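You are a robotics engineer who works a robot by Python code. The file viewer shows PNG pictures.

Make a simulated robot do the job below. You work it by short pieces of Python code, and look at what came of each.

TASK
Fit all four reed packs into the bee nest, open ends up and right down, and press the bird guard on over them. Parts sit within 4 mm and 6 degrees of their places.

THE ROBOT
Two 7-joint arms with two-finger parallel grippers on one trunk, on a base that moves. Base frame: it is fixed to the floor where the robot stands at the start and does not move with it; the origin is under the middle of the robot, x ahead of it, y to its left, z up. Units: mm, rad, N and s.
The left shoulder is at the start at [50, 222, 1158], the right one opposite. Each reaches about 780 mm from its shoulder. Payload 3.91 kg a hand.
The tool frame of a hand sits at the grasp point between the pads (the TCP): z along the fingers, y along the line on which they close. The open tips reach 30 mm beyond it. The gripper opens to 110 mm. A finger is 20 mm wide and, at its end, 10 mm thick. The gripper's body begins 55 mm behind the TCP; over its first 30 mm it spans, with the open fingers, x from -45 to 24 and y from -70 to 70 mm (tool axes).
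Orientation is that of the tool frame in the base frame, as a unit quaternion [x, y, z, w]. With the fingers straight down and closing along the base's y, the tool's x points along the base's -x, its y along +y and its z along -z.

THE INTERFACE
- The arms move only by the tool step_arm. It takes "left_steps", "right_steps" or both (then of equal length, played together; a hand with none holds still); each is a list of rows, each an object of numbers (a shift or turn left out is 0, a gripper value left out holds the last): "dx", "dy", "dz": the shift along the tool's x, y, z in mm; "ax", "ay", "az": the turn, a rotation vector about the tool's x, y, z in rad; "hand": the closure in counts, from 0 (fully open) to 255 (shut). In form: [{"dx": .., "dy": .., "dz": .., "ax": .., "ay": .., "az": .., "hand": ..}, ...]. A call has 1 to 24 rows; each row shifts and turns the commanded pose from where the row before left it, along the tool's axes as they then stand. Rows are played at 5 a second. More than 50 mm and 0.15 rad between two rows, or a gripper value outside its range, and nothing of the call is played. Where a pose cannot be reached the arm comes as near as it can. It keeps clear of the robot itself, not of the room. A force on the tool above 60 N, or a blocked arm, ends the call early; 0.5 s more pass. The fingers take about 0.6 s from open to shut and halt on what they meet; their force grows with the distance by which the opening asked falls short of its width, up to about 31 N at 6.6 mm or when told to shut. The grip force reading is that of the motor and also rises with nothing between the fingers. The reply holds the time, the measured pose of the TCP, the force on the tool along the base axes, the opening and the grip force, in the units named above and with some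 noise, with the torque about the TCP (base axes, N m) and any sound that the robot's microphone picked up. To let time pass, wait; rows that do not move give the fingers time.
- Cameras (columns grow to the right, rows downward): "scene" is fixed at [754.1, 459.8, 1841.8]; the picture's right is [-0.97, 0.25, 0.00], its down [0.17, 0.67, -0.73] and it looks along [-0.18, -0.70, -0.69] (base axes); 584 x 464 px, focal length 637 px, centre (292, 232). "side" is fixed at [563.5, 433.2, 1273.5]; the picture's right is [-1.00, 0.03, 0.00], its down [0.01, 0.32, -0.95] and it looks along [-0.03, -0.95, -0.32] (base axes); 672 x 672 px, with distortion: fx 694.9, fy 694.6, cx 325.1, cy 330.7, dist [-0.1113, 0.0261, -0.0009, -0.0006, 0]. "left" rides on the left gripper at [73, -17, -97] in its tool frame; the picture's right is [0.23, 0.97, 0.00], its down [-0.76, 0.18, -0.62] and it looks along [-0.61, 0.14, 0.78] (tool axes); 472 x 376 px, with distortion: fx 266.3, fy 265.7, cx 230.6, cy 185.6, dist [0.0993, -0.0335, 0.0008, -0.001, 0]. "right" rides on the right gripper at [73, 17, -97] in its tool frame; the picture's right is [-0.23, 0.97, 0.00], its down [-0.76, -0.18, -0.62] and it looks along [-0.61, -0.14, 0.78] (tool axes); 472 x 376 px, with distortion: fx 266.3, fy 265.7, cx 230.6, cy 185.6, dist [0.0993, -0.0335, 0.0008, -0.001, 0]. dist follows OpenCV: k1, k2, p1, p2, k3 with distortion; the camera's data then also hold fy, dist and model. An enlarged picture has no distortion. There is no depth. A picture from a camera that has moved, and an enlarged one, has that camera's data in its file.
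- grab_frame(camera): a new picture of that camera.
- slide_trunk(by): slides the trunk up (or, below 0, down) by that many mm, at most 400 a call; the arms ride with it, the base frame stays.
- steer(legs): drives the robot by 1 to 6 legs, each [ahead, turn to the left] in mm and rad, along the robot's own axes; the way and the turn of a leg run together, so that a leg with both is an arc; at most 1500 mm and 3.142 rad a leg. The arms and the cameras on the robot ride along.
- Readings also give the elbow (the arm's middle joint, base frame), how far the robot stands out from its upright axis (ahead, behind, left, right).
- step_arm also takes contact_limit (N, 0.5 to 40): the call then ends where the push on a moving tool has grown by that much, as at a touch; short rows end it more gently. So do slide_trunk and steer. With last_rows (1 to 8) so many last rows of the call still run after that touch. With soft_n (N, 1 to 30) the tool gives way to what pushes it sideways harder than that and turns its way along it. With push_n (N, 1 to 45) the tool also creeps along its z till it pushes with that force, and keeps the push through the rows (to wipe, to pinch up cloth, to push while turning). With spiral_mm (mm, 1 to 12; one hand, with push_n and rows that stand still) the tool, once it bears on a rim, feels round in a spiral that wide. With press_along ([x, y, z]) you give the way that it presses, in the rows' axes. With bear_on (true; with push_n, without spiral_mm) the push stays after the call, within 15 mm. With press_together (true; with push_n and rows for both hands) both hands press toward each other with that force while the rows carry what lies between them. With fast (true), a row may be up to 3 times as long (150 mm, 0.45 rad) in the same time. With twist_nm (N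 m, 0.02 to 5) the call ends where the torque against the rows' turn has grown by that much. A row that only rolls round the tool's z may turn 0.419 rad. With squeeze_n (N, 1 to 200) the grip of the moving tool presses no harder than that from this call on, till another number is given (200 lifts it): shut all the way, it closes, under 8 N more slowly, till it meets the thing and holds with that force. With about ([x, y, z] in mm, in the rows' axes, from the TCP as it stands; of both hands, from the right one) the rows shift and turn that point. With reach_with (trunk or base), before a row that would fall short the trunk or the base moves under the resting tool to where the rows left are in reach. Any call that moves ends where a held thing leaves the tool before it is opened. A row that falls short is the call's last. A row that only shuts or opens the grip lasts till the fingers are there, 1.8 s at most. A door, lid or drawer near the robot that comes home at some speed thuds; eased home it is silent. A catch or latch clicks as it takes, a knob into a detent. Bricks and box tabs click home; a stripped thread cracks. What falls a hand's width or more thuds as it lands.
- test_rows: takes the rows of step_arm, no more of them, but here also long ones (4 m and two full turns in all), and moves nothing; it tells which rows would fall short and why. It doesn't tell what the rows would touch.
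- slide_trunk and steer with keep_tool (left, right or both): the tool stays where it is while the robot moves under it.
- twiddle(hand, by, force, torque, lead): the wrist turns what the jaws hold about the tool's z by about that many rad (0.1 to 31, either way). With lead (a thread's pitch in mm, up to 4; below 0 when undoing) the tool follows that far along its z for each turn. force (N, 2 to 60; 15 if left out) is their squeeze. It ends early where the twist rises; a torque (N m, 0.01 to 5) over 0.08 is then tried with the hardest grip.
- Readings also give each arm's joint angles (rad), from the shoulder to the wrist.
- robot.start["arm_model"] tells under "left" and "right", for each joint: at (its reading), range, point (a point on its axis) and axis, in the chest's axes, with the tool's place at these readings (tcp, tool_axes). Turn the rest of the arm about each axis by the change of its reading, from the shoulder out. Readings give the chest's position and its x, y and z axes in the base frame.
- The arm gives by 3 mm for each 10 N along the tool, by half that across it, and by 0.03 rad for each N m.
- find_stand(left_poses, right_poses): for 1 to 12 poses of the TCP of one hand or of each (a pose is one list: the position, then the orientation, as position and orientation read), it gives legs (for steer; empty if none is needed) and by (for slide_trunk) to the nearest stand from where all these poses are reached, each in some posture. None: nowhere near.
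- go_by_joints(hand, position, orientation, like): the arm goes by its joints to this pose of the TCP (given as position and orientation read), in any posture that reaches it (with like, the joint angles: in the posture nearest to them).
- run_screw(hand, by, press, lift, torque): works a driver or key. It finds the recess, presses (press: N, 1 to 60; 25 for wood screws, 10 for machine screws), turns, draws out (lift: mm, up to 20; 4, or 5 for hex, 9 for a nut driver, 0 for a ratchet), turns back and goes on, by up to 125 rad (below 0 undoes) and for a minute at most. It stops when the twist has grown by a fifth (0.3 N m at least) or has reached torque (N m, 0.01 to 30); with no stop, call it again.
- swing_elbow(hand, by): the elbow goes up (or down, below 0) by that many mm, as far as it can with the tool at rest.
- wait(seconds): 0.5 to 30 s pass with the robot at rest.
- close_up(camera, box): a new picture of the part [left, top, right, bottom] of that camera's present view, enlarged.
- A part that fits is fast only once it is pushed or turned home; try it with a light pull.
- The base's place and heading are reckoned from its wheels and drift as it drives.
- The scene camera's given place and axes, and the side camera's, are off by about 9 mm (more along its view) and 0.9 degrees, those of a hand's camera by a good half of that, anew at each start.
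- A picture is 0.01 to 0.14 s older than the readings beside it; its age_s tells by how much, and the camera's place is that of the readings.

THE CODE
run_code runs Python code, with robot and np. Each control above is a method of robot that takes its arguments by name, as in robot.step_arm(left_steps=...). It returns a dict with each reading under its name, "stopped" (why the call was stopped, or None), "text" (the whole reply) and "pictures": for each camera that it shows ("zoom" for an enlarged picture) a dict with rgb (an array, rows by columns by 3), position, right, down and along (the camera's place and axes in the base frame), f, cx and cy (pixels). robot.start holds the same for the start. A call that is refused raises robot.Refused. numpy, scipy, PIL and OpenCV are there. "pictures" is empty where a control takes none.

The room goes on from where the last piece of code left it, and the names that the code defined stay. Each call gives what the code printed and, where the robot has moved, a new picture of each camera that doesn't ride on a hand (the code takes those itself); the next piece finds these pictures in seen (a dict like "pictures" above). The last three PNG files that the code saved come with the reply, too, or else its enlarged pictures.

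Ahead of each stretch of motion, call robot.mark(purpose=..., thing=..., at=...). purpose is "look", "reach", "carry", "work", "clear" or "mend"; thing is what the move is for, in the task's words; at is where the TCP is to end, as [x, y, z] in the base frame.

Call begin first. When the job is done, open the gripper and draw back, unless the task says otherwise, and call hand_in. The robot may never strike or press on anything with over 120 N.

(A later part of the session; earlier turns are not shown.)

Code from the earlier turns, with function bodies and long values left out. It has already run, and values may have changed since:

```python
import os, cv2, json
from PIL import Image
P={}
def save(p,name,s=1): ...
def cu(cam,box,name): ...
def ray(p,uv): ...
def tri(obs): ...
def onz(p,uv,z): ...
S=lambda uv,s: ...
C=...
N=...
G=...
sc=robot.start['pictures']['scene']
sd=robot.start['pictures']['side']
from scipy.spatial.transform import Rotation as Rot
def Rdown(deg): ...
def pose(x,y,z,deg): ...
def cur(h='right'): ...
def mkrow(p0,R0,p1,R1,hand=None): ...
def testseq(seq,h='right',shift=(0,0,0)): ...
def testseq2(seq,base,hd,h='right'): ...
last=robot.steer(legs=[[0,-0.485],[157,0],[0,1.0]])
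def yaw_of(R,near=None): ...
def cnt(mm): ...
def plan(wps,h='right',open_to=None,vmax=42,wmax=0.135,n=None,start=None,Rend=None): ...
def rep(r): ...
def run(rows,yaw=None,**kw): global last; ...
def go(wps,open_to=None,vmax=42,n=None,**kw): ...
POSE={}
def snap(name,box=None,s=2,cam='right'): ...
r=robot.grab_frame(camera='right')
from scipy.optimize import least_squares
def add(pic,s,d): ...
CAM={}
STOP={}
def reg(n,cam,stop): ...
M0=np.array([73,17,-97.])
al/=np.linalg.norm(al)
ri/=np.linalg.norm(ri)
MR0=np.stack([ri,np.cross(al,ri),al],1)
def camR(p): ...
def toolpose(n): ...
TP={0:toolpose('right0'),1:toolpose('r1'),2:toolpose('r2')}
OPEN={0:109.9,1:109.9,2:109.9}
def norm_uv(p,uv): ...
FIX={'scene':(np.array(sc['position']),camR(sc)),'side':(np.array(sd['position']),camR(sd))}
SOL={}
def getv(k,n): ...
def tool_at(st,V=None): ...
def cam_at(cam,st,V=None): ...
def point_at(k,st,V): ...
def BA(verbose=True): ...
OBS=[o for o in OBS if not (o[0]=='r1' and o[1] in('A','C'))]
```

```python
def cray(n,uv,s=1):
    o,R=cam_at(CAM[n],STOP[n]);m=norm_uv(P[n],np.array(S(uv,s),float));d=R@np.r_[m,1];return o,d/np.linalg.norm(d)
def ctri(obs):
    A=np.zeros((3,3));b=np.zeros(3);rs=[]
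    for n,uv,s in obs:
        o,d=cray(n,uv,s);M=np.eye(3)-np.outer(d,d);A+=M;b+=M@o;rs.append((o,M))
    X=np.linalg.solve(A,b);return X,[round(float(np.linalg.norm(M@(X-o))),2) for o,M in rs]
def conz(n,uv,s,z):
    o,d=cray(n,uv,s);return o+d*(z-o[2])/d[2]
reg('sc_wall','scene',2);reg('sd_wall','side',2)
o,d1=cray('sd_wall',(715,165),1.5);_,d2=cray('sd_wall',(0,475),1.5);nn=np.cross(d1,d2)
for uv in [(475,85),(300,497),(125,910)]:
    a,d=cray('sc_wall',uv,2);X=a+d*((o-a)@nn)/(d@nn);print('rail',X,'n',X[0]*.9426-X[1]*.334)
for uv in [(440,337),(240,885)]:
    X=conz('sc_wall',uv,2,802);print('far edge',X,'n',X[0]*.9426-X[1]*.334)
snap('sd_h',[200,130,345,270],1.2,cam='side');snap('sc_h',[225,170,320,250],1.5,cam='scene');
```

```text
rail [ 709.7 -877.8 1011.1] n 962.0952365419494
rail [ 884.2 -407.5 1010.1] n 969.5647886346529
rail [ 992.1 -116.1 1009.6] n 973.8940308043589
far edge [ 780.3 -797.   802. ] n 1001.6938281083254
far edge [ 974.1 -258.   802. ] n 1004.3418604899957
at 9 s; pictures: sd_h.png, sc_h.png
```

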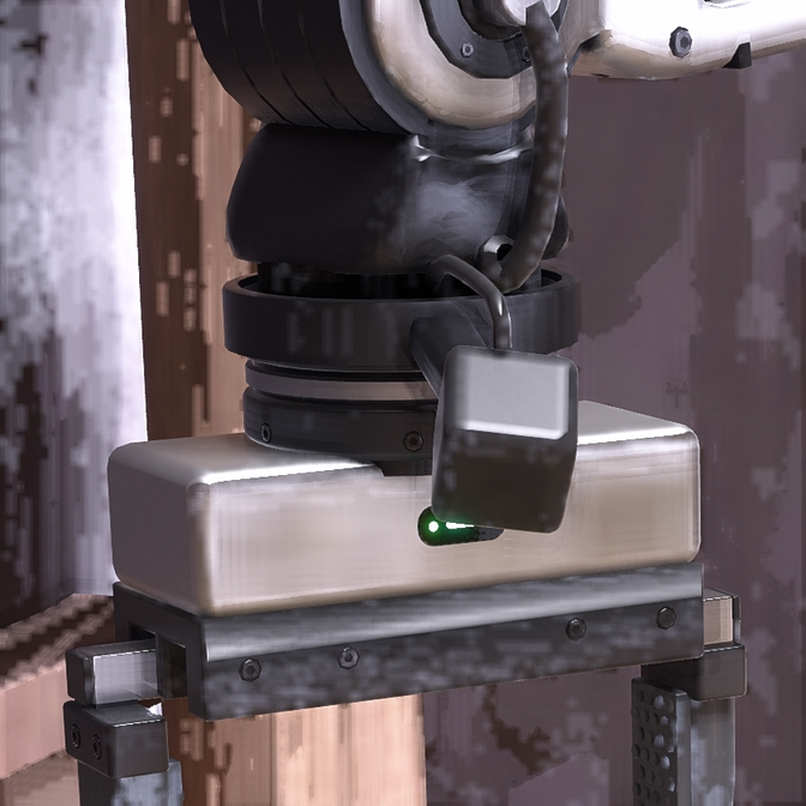

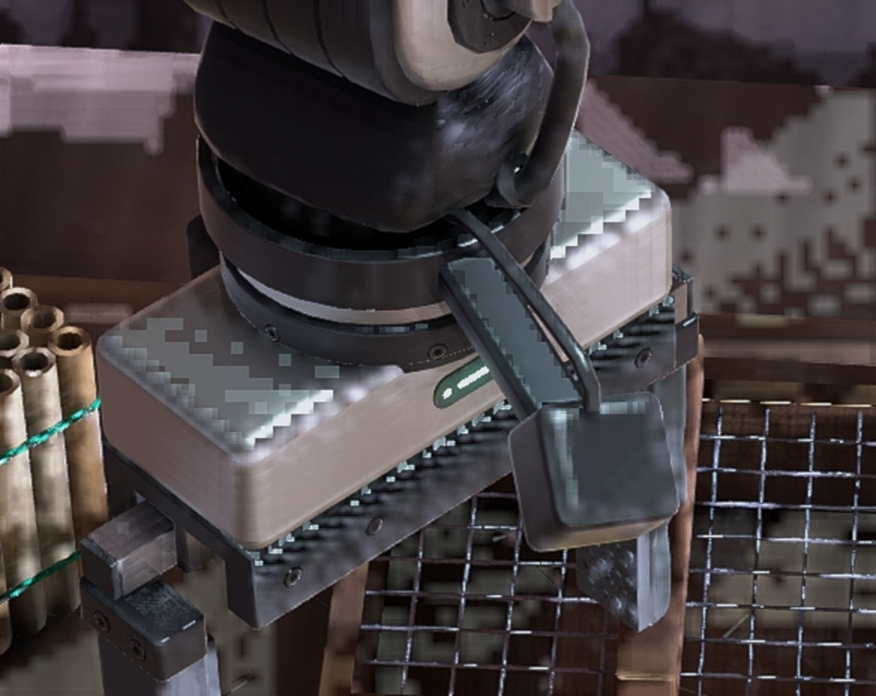

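```python
def packfit(k):
    X=np.array([SOL[('p',k+str(i))] for i in range(4)]);c=X.mean(0)
    a=(X[0]-X[1]+X[3]-X[2])/2;b=(X[0]-X[3]+X[1]-X[2])/2
    return c,np.linalg.norm(a[:2]),np.degrees(np.arctan2(a[1],a[0])),np.linalg.norm(b[:2]),np.degrees(np.arctan2(b[1],b[0]))
for k in C: print(k,*[np.round(x,1) for x in packfit(k)])
c=packfit('blue')[0]
rows=plan([(c[0],c[1],968,-78.4)],open_to=102)
print(robot.test_rows(right_steps=rows)['text'])
robot.mark(purpose='reach',thing='blue-tied reed pack',at=[c[0],c[1],902])
run(rows,yaw=-78.4)
NST=[2]
def stop(n):
    NST[0]+=1;st=NST[0];snap(n);TP[st]=toolpose(n);OPEN[st]=last['right_opening'];reg(n,'right',st);return st
def shot(n,cam,box,s):
    snap(n,box,s,cam=cam);reg(n,cam,NST[0])
stop('r3');shot('r3p','right',[130,20,400,230],2.5)
```

```text
black [ 820.2 -345.4  890.3] 34.5 37.6 81.9 127.2
brown [ 765.4 -450.8  890.1] 69.5 -15.0 35.1 75.4
blue [ 754.  -531.3  890.3] 69.5 11.5 10.6 102.1
green [ 659.4 -639.3  890.2] 46.1 26.9 46.4 116.9
every row is in reach
t 11.4 stopped None pos [ 754.  -529.5  964.7] yaw -78.23 tilt(deg) 0.32 0.03 F [-0.5, 0.0, 0.2] T [0.04, 0.02, -0.01] open 101.8 gf 0.0
 q [0.576, 1.468, -0.41, 0.906, -1.742, 1.644, -1.881] elbow [471.0, -480.4, 1134.6] chest [140.5, -73.2, 1157.3] base [140.6, -74.1, 0.518]
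 >> ["right joints allow a turn about the tool's z of: [4.887, -1.047]"]
at 11 s; pictures: scene, side, r3.png, r3p.png
```

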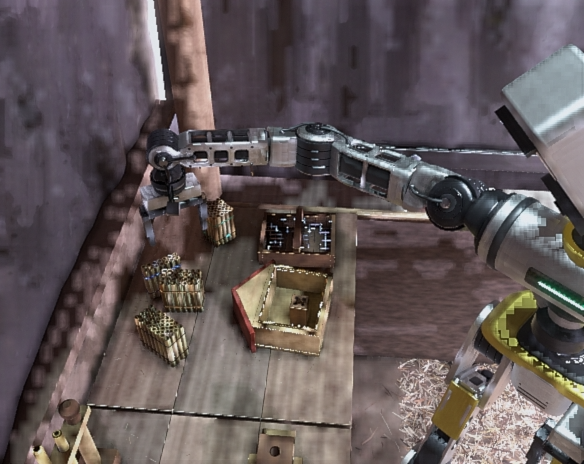

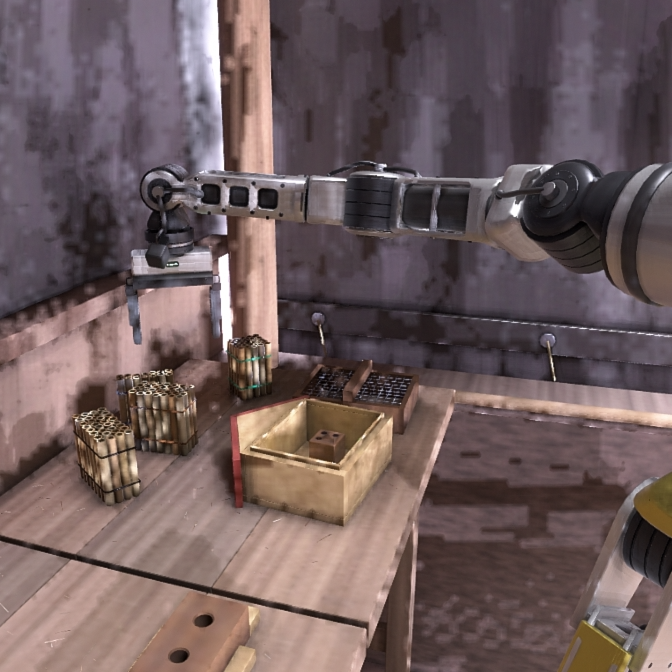

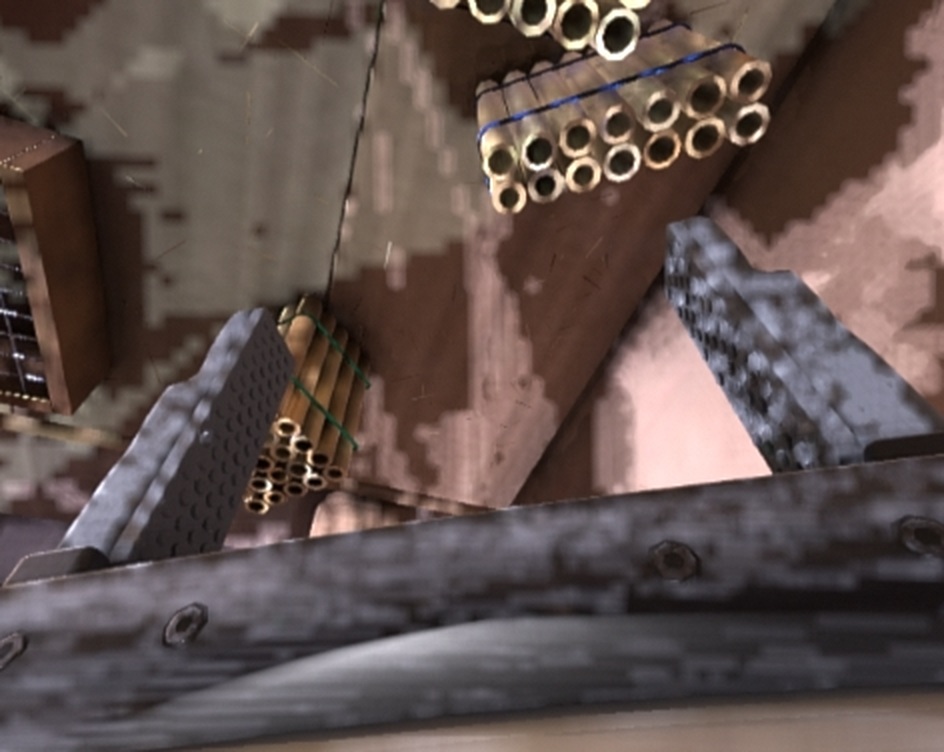

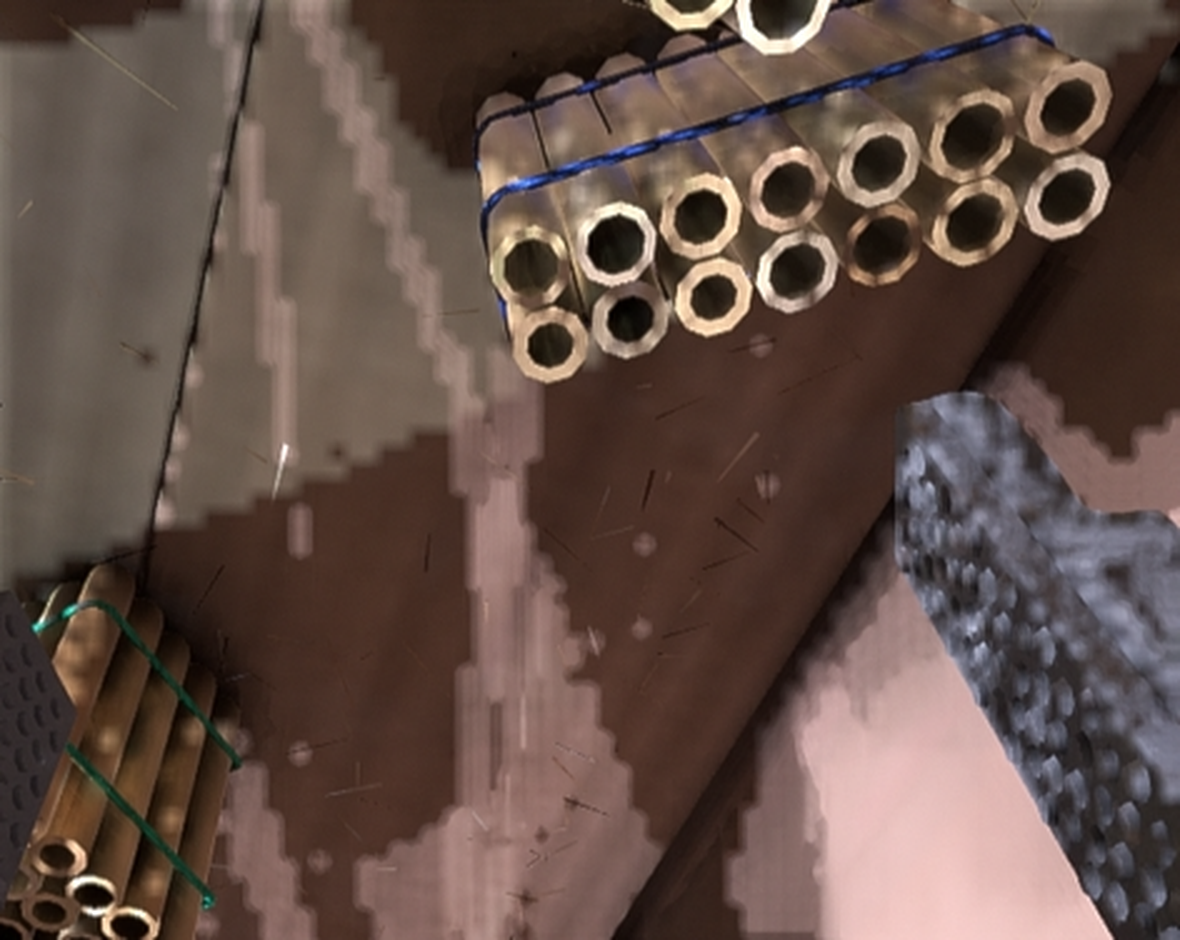

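```python
shot('sc3','scene',[125,170,225,320],2);shot('sd3','side',[95,235,245,465],1.5)
a=seen['scene']['rgb'].astype(int);b=sc['rgb'].astype(int)
a2=seen['side']['rgb'].astype(int);b2=sd['rgb'].astype(int)
d1=np.abs(a-b).mean(2)[180:400,110:370];d2=np.abs(a2-b2).mean(2)[320:540,60:440]
Image.fromarray(np.clip(np.hstack([d1,d2])*4,0,255).astype(np.uint8)).resize((1280,440)).save('diff.png')
for uv in [(1067,105),(531,265),(548,344),(1066,196)]: print(conz('r3p',uv,2.5,890.3))
print(conz('r3',(618,33),2,889),SOL[('p','brown3')])
```

```text
[ 834.1 -489.   890.3]
[ 767.1 -507.1  890.3]
[ 769.8 -518.1  890.3]
[ 837.3 -499.9  890.3]
[ 796.9 -476.7  889. ] [ 794.6 -477.   889.2]
at 11 s; pictures: sc3.png, sd3.png, diff.png
```

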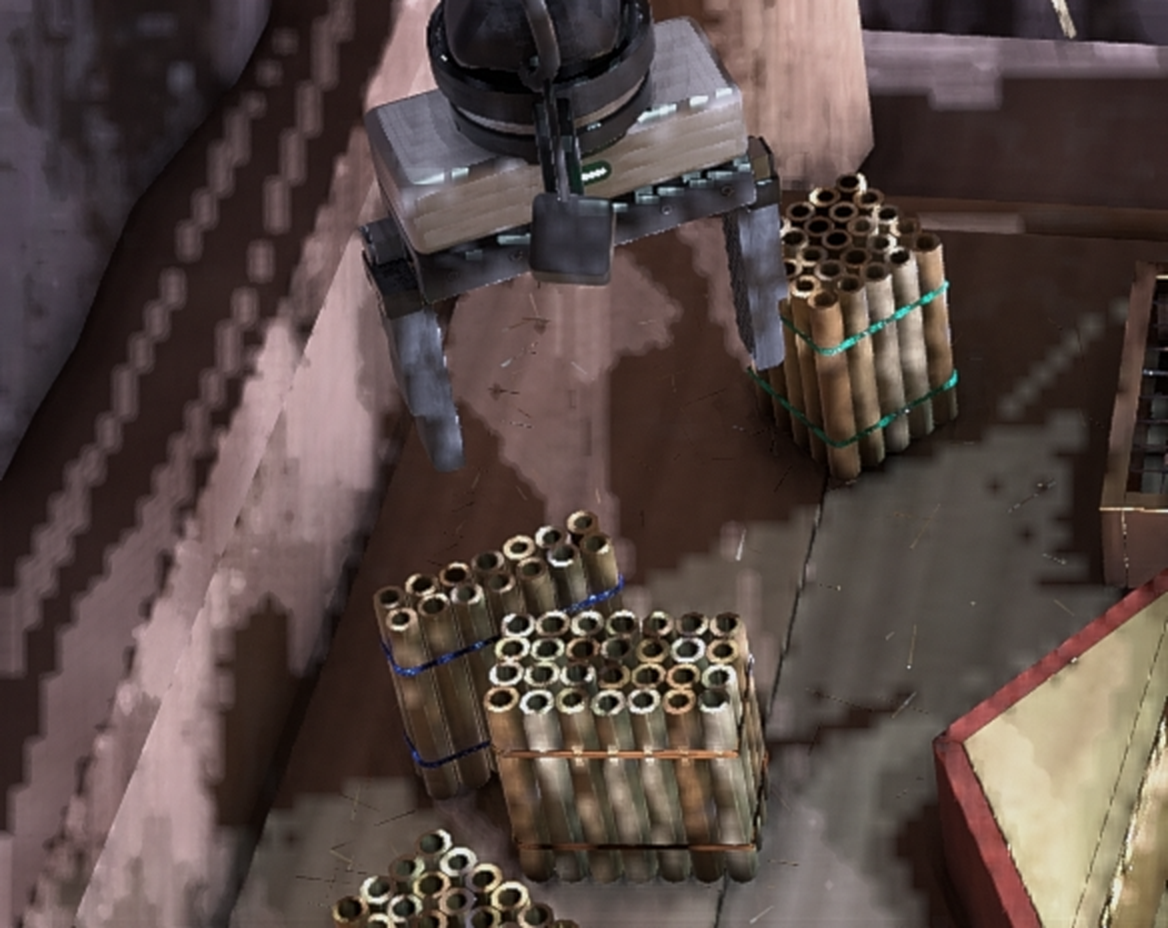

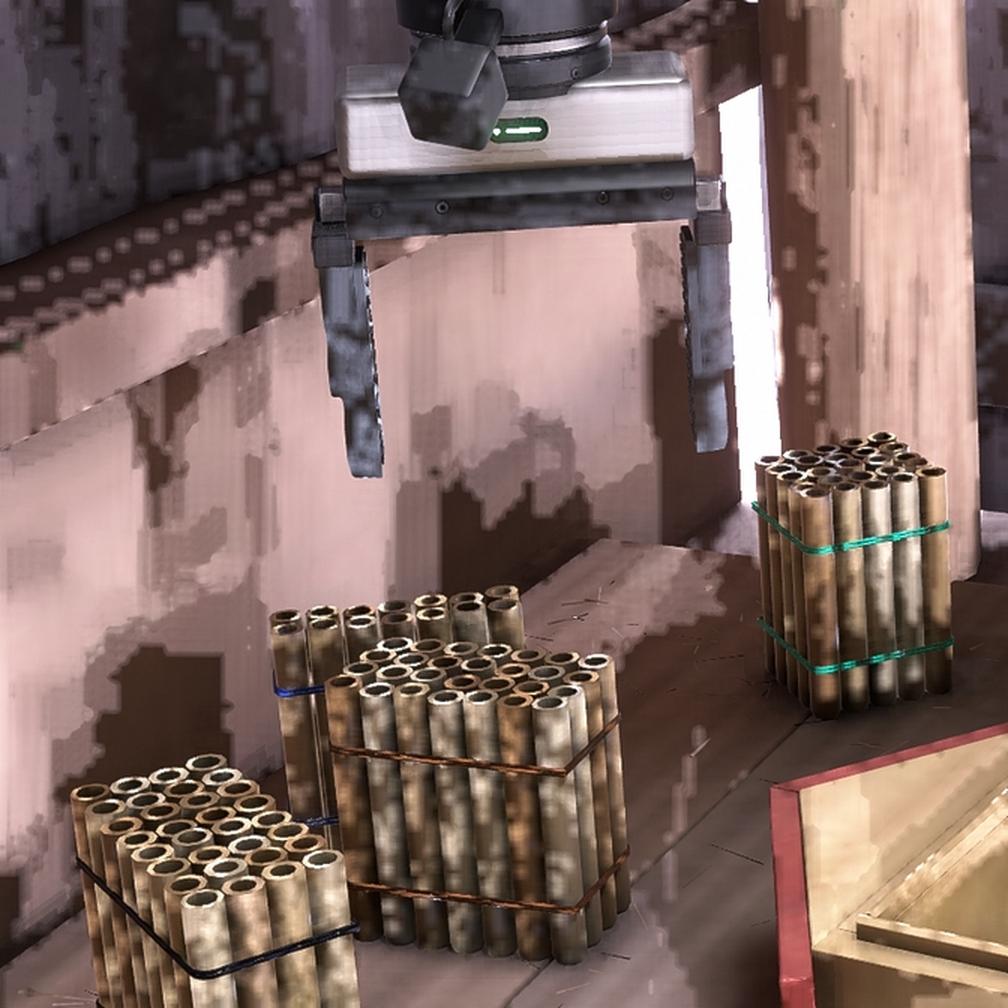

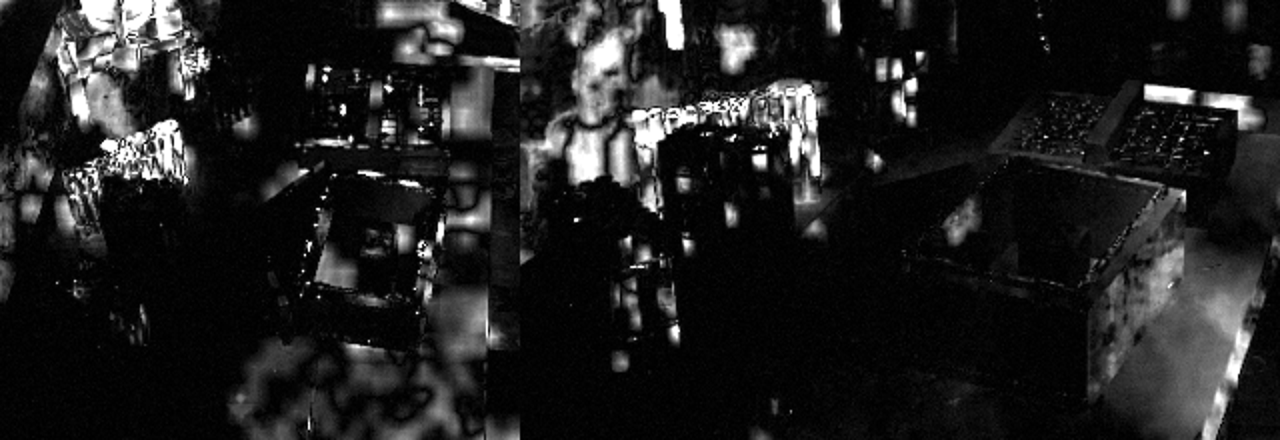

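```python
shot('sc3w','scene',[60,150,165,300],2);shot('sd3w','side',[30,250,150,400],1.5);shot('r3w','right',[230,0,472,250],2)
```

```text
at 11 s; pictures: sc3w.png, sd3w.png, r3w.png
```

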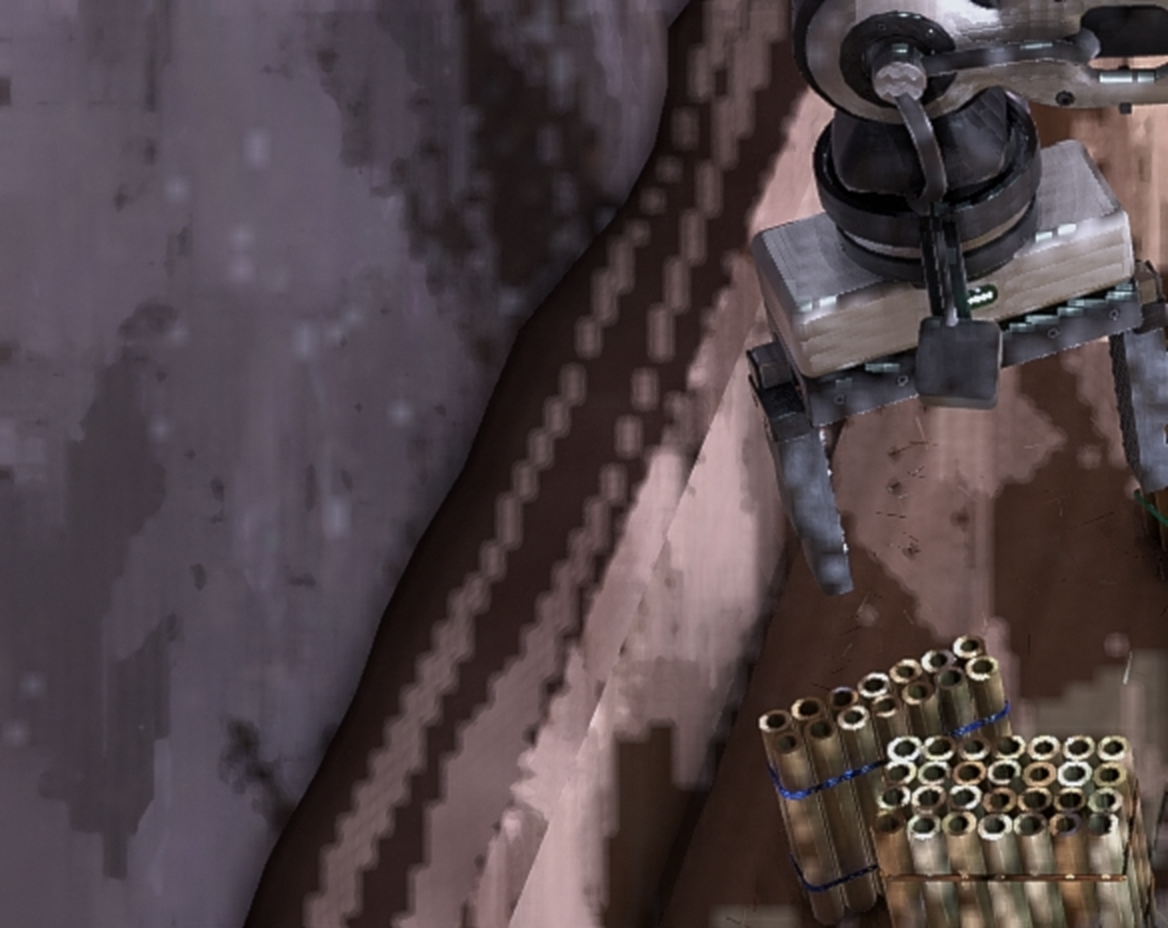

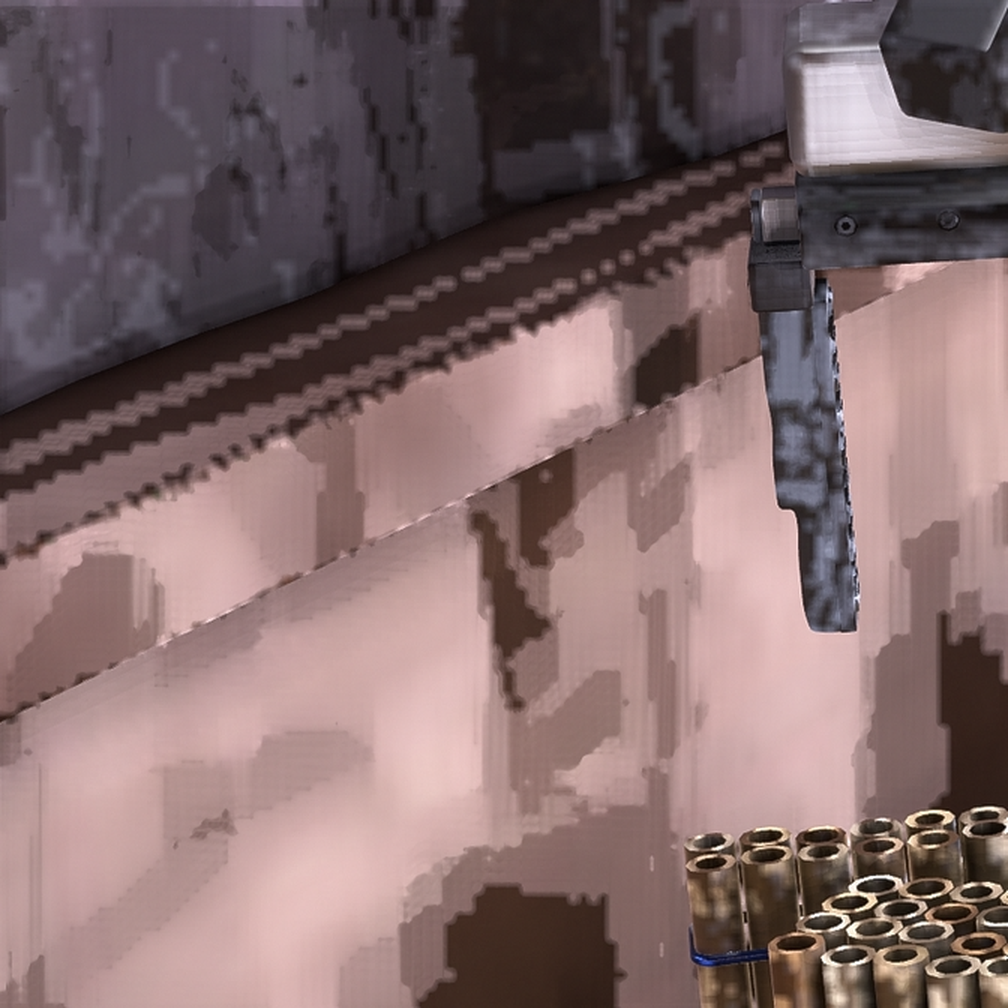

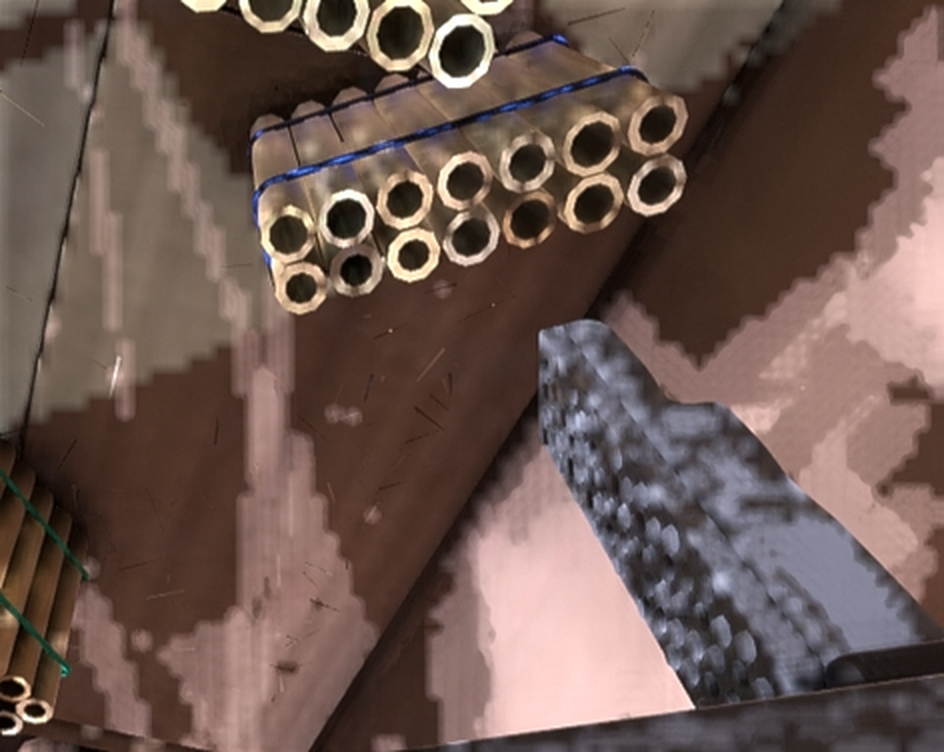

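```python
for sl,cl in [([(745,240),(0,560)],[(805,92),(465,905)]),([(955,264),(0,720)],[(745,335),(512,920)])]:
    o,d1=cray('sd3w',sl[0],1.5);_,d2=cray('sd3w',sl[1],1.5);nn=np.cross(d1,d2)
    for uv in cl:
        a,d=cray('sc3w',uv,2);X=a+d*((o-a)@nn)/(d@nn);print('rail',X,'n %.1f'%(X[0]*.9426-X[1]*.334))
add('r3p',2.5,dict(bl0=(1067,105),bl1=(531,265),bl2=(548,344),bl3=(1066,196)))
add('sc3',2,dict(bl0=(400,619),bl1=(596,543),bl2=(582,522),bl3=(389,597)))
add('sd3',1.5,dict(bl0=(288,629),bl1=(503,604),bl2=(501,592),bl3=(286,615)))
add('r3w',2,dict(brown3=(461,50)));add('r3p',2.5,{'F++':(897,410),'F-+':(898,570)})
add('sd3',1.5,{'F++':(382,477),'F+-':(698,451)});add('sd3w',1.5,{'F++':(857,631)})
add('sc3',2,{'F++':(463,466),'F+-':(757,370)})
add('r3',2,dict(green0=(287,428),gC=(14,173)))
OBS=[o for o in OBS if not(o[0]=='r3' and o[1] in('green0','gC'))]
BA(False)
for k in ['bl','brown','black','green']: print(k,*[np.round(x,1) for x in packfit(k)])
print({k:v for k,v in SOL.items() if k[0]!='p'})
```

```text
rail [ 789.2 -688.4 1005.8] n 973.8
rail [ 916.7 -332.8 1008. ] n 975.2
rail [ 822.3 -594.5  979.2] n 973.7
rail [ 908.9 -349.   980.7] n 973.3
rms mm 0.22 worst [('r1', 'apex', [0.5, -1.3]), ('r1', 'h4', [-1.2, -0.2]), ('r2p', 'apex', [-0.8, -0.1]), ('sd_nest2', 'apex', [-0.7, -0.2]), ('r2p', 'brown2', [0.3, 0.6]), ('sc3', 'F++', [0.6, -0.2])]
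bl [ 801.7 -503.6  889.6] 69.8 15.4 11.3 104.9
brown [ 766.7 -450.6  889.8] 69.7 -14.9 35.2 75.6
black [ 821.3 -344.8  890.1] 34.6 37.7 82.1 127.3
green [ 660.8 -639.8  889.7] 46.2 27.0 46.5 117.0
{('c', 'scene'): array([-3.3,  5.5, 11.3, -1.7, -7.8,  6.9]), ('c', 'side'): array([ 1.4, -4.3, -2.5,  1.1, -5.4,  2.8]), ('c', 'right'): array([ 0.1, -1. ,  5. , -5.7,  3. , -4.1]), 'odo': array([ 1.9,  0.9, -4.7]), 'fing': array([-0.1,  0.7, -0. ]), ('s', 0): array([ 0.1,  0. ,  0.5, -0. , -0.4, -0.6]), ('s', 1): array([ 0.3, -0.3, -0. , -0.2, -0.2,  0.2]), ('s', 2): array([ 0. ,  0.4, -0.6,  0.2, -0.3,  0.5]), ('s', 3): array([-0.5, -0.1, -0. , -0.1,  0.5,  0.3])}
at 11 s; pictures: none, as the robot has not moved
```

```python
def best():
    p,R=tool_at(NST[0]);return p,Rot.from_matrix(R)
for st in (2,3):
    p,R=tool_at(st);print(st,p,yaw_of(Rot.from_matrix(R)),np.degrees(R[:2,2]))
c=packfit('brown')[0]
rows=plan([(764,-470,955,-99),(c[0],c[1],932,-104.7)],open_to=97,start=best())
print(len(rows),robot.test_rows(right_steps=rows)['text'])
robot.mark(purpose='reach',thing='brown-tied reed pack',at=[c[0],c[1],903])
run(rows,yaw=-104.7)
stop('r4');shot('r4p','right',[120,20,380,230],2.5);shot('sd4','side',[110,300,230,465],1.5)
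```

```text
2 [ 601.3 -334.7 1055.4] -62.04776306709827 [-0.2 -0.1]
3 [ 754.7 -529.3  964.4] -78.22887805012863 [0.3 0.1]
5 every row is in reach
t 13.2 stopped None pos [ 767.3 -451.5  933.9] yaw -104.86 tilt(deg) -0.09 -0.07 F [-0.4, 0.7, -0.5] T [0.03, -0.02, 0.01] open 97.0 gf 0.1
 q [0.555, 1.382, -0.426, 1.105, -1.775, 1.621, -1.175] elbow [481.9, -469.4, 1113.5] chest [140.5, -73.3, 1157.3] base [140.6, -74.1, 0.518]
 >> ["right joints allow a turn about the tool's z of: [4.189, -1.745]"]
at 13 s; pictures: scene, side, r4.png, r4p.png, sd4.png
```

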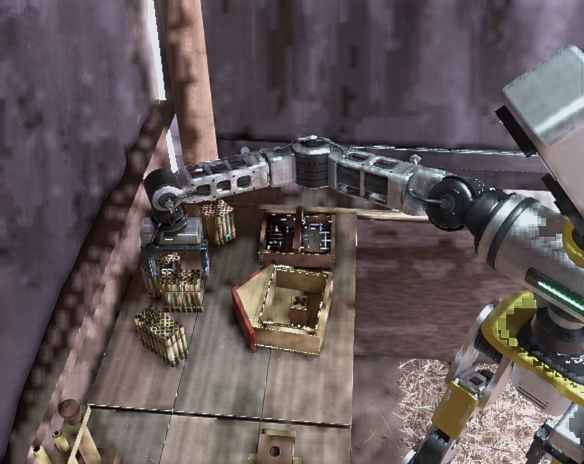

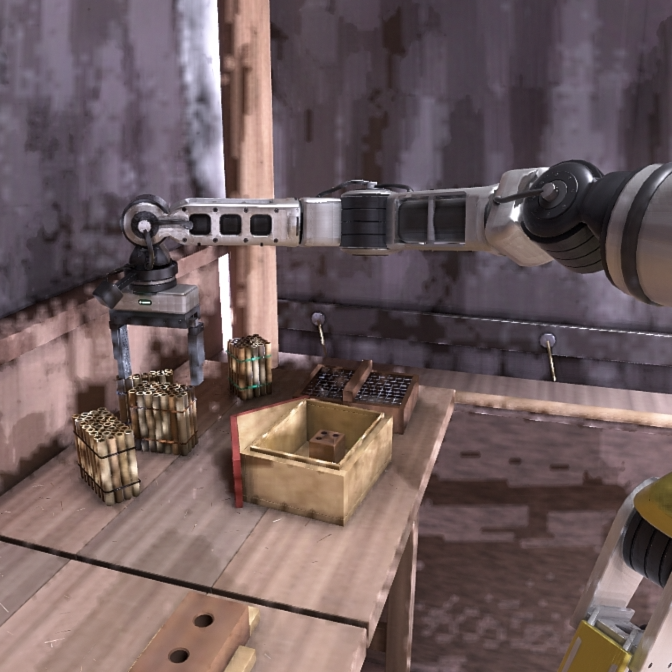

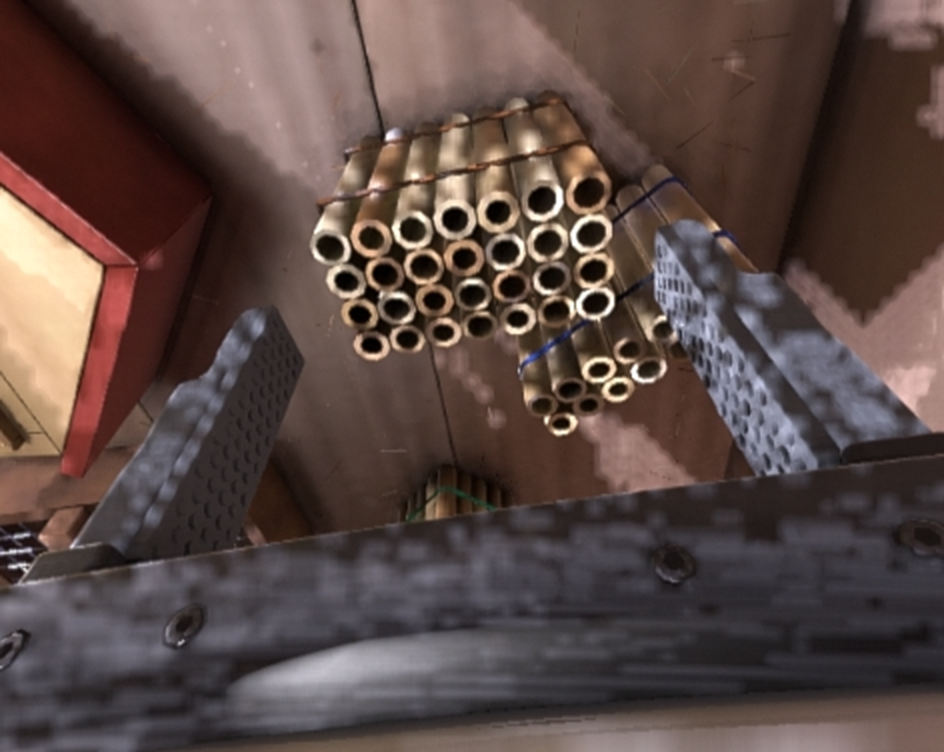

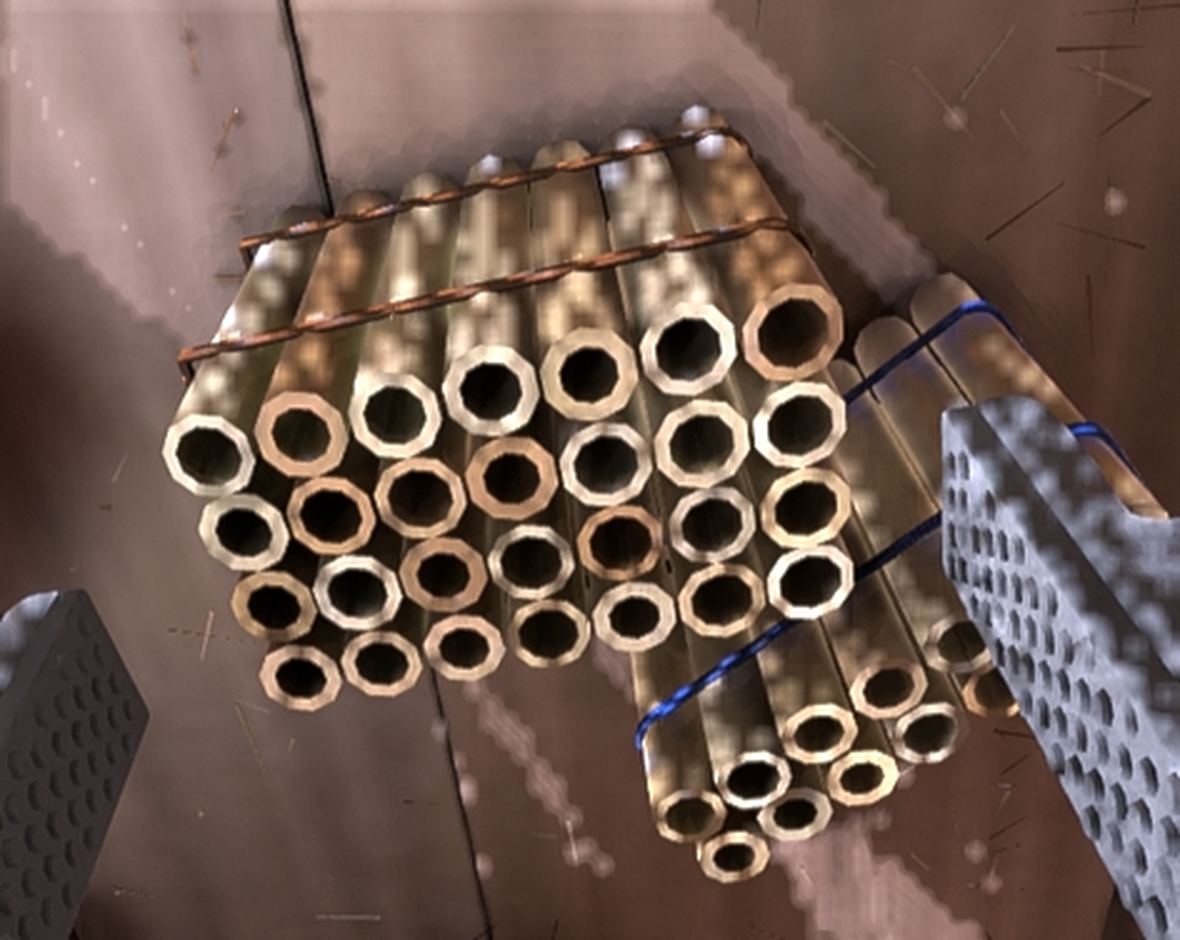

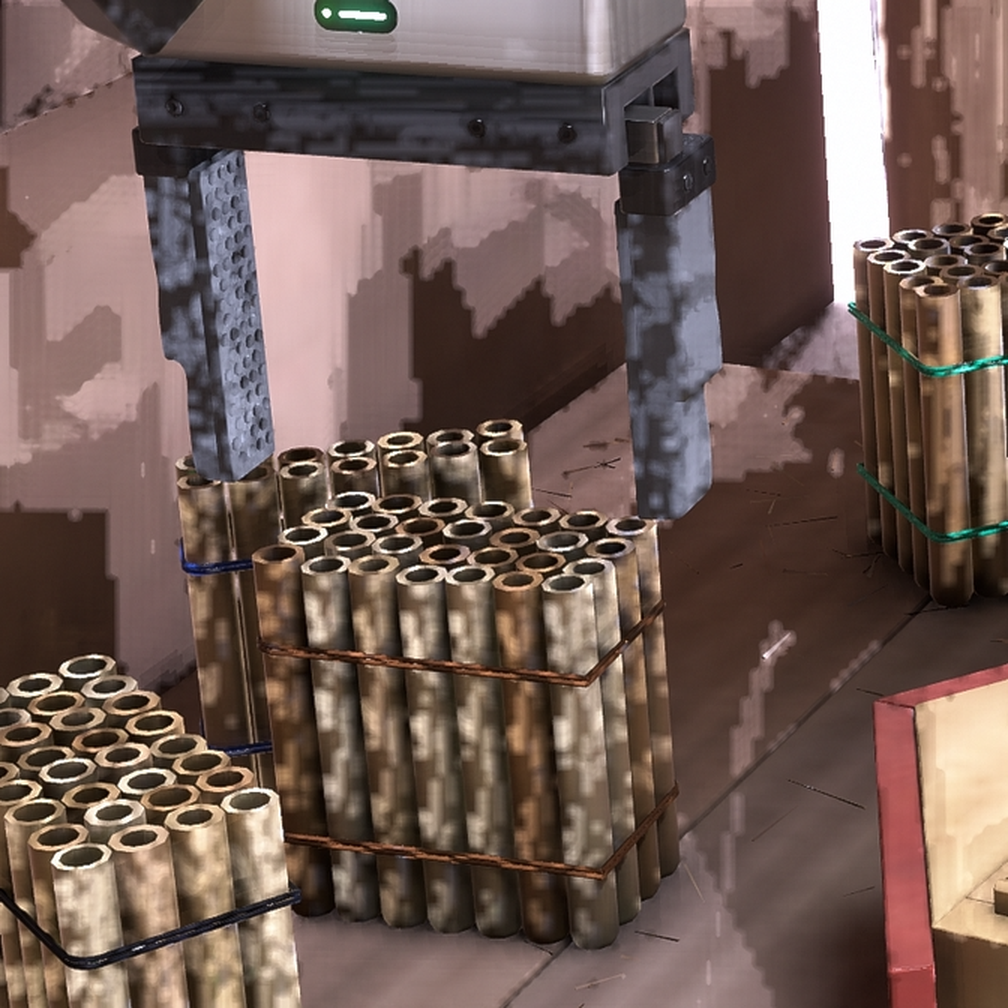

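```python
add('r4p',2.5,{'brown0':(793,332),'brown1':(208,455),'brown2':(301,678),'brown3':(811,580),'bl1':(690,816),'bl2':(734,856),'F++':(944,412),'F-+':(945,572),'F+-':(81,590),'F--':(150,714)})
add('r4',2,dict(apex=(105,265)))
add('sd4',1.5,{'F++':(233,482),'F-+':(274,453),'F+-':(636,514)})
BA(False)
c,_,a1,_,a2=packfit('brown');p,R=best();print(c,a1,a2,p,yaw_of(R,-105))
yw=(2*(a1-90)+(a2-180))/3
rows=plan([(c[0],c[1],c[2]+13,yw)],start=best(),n=3)
run(rows,yaw=yw)
run([{'hand':255}],squeeze_n=24)
stop('r5');shot('r5p','right',[120,50,380,260],2.5);shot('sd5','side',[110,300,230,465],1.5)
```

```text
rms mm 0.23 worst [('r1', 'apex', [0.4, -1.4]), ('r1', 'h4', [-1.2, -0.2]), ('sd4', 'F+-', [0.7, 0.7]), ('sd4', 'F-+', [0.3, -0.9]), ('r2p', 'apex', [-0.9, -0.0]), ('r3p', 'F-+', [-0.2, -0.8])]
[ 767.7 -451.4  889.2] -15.04345355554192 75.10821646793902 [ 767.  -450.3  933.8] -104.87757810869539
t 14.2 stopped None pos [ 767.6 -452.1  901.7] yaw -104.86 tilt(deg) -0.09 -0.07 F [-0.1, -0.5, 0.4] T [0.0, 0.02, -0.05] open 97.0 gf 0.0
 q [0.51, 1.354, -0.443, 1.072, -1.773, 1.548, -1.19] elbow [480.8, -466.3, 1105.3] chest [140.5, -73.2, 1157.3] base [140.6, -74.1, 0.518]
 >> ["right joints allow a turn about the tool's z of: [4.189, -1.745]"]
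t 15.2 stopped None pos [ 767.5 -452.   901.3] yaw -104.86 tilt(deg) -0.09 -0.07 F [0.3, -0.2, 0.7] T [0.02, -0.03, -0.01] open 82.5 gf 20.7
 q [0.51, 1.353, -0.443, 1.072, -1.773, 1.546, -1.19] elbow [480.8, -466.3, 1105.3] chest [140.5, -73.2, 1157.3] base [140.6, -74.1, 0.518]
 >> ['left_mean force: [0.19, 0.01, -0.09]', 'right_mean force: [-0.01, -0.21, -0.03]', "right joints allow a turn about the tool's z of: [4.189, -1.745]"]
at 15 s; pictures: scene, side, r5.png, r5p.png, sd5.png
```

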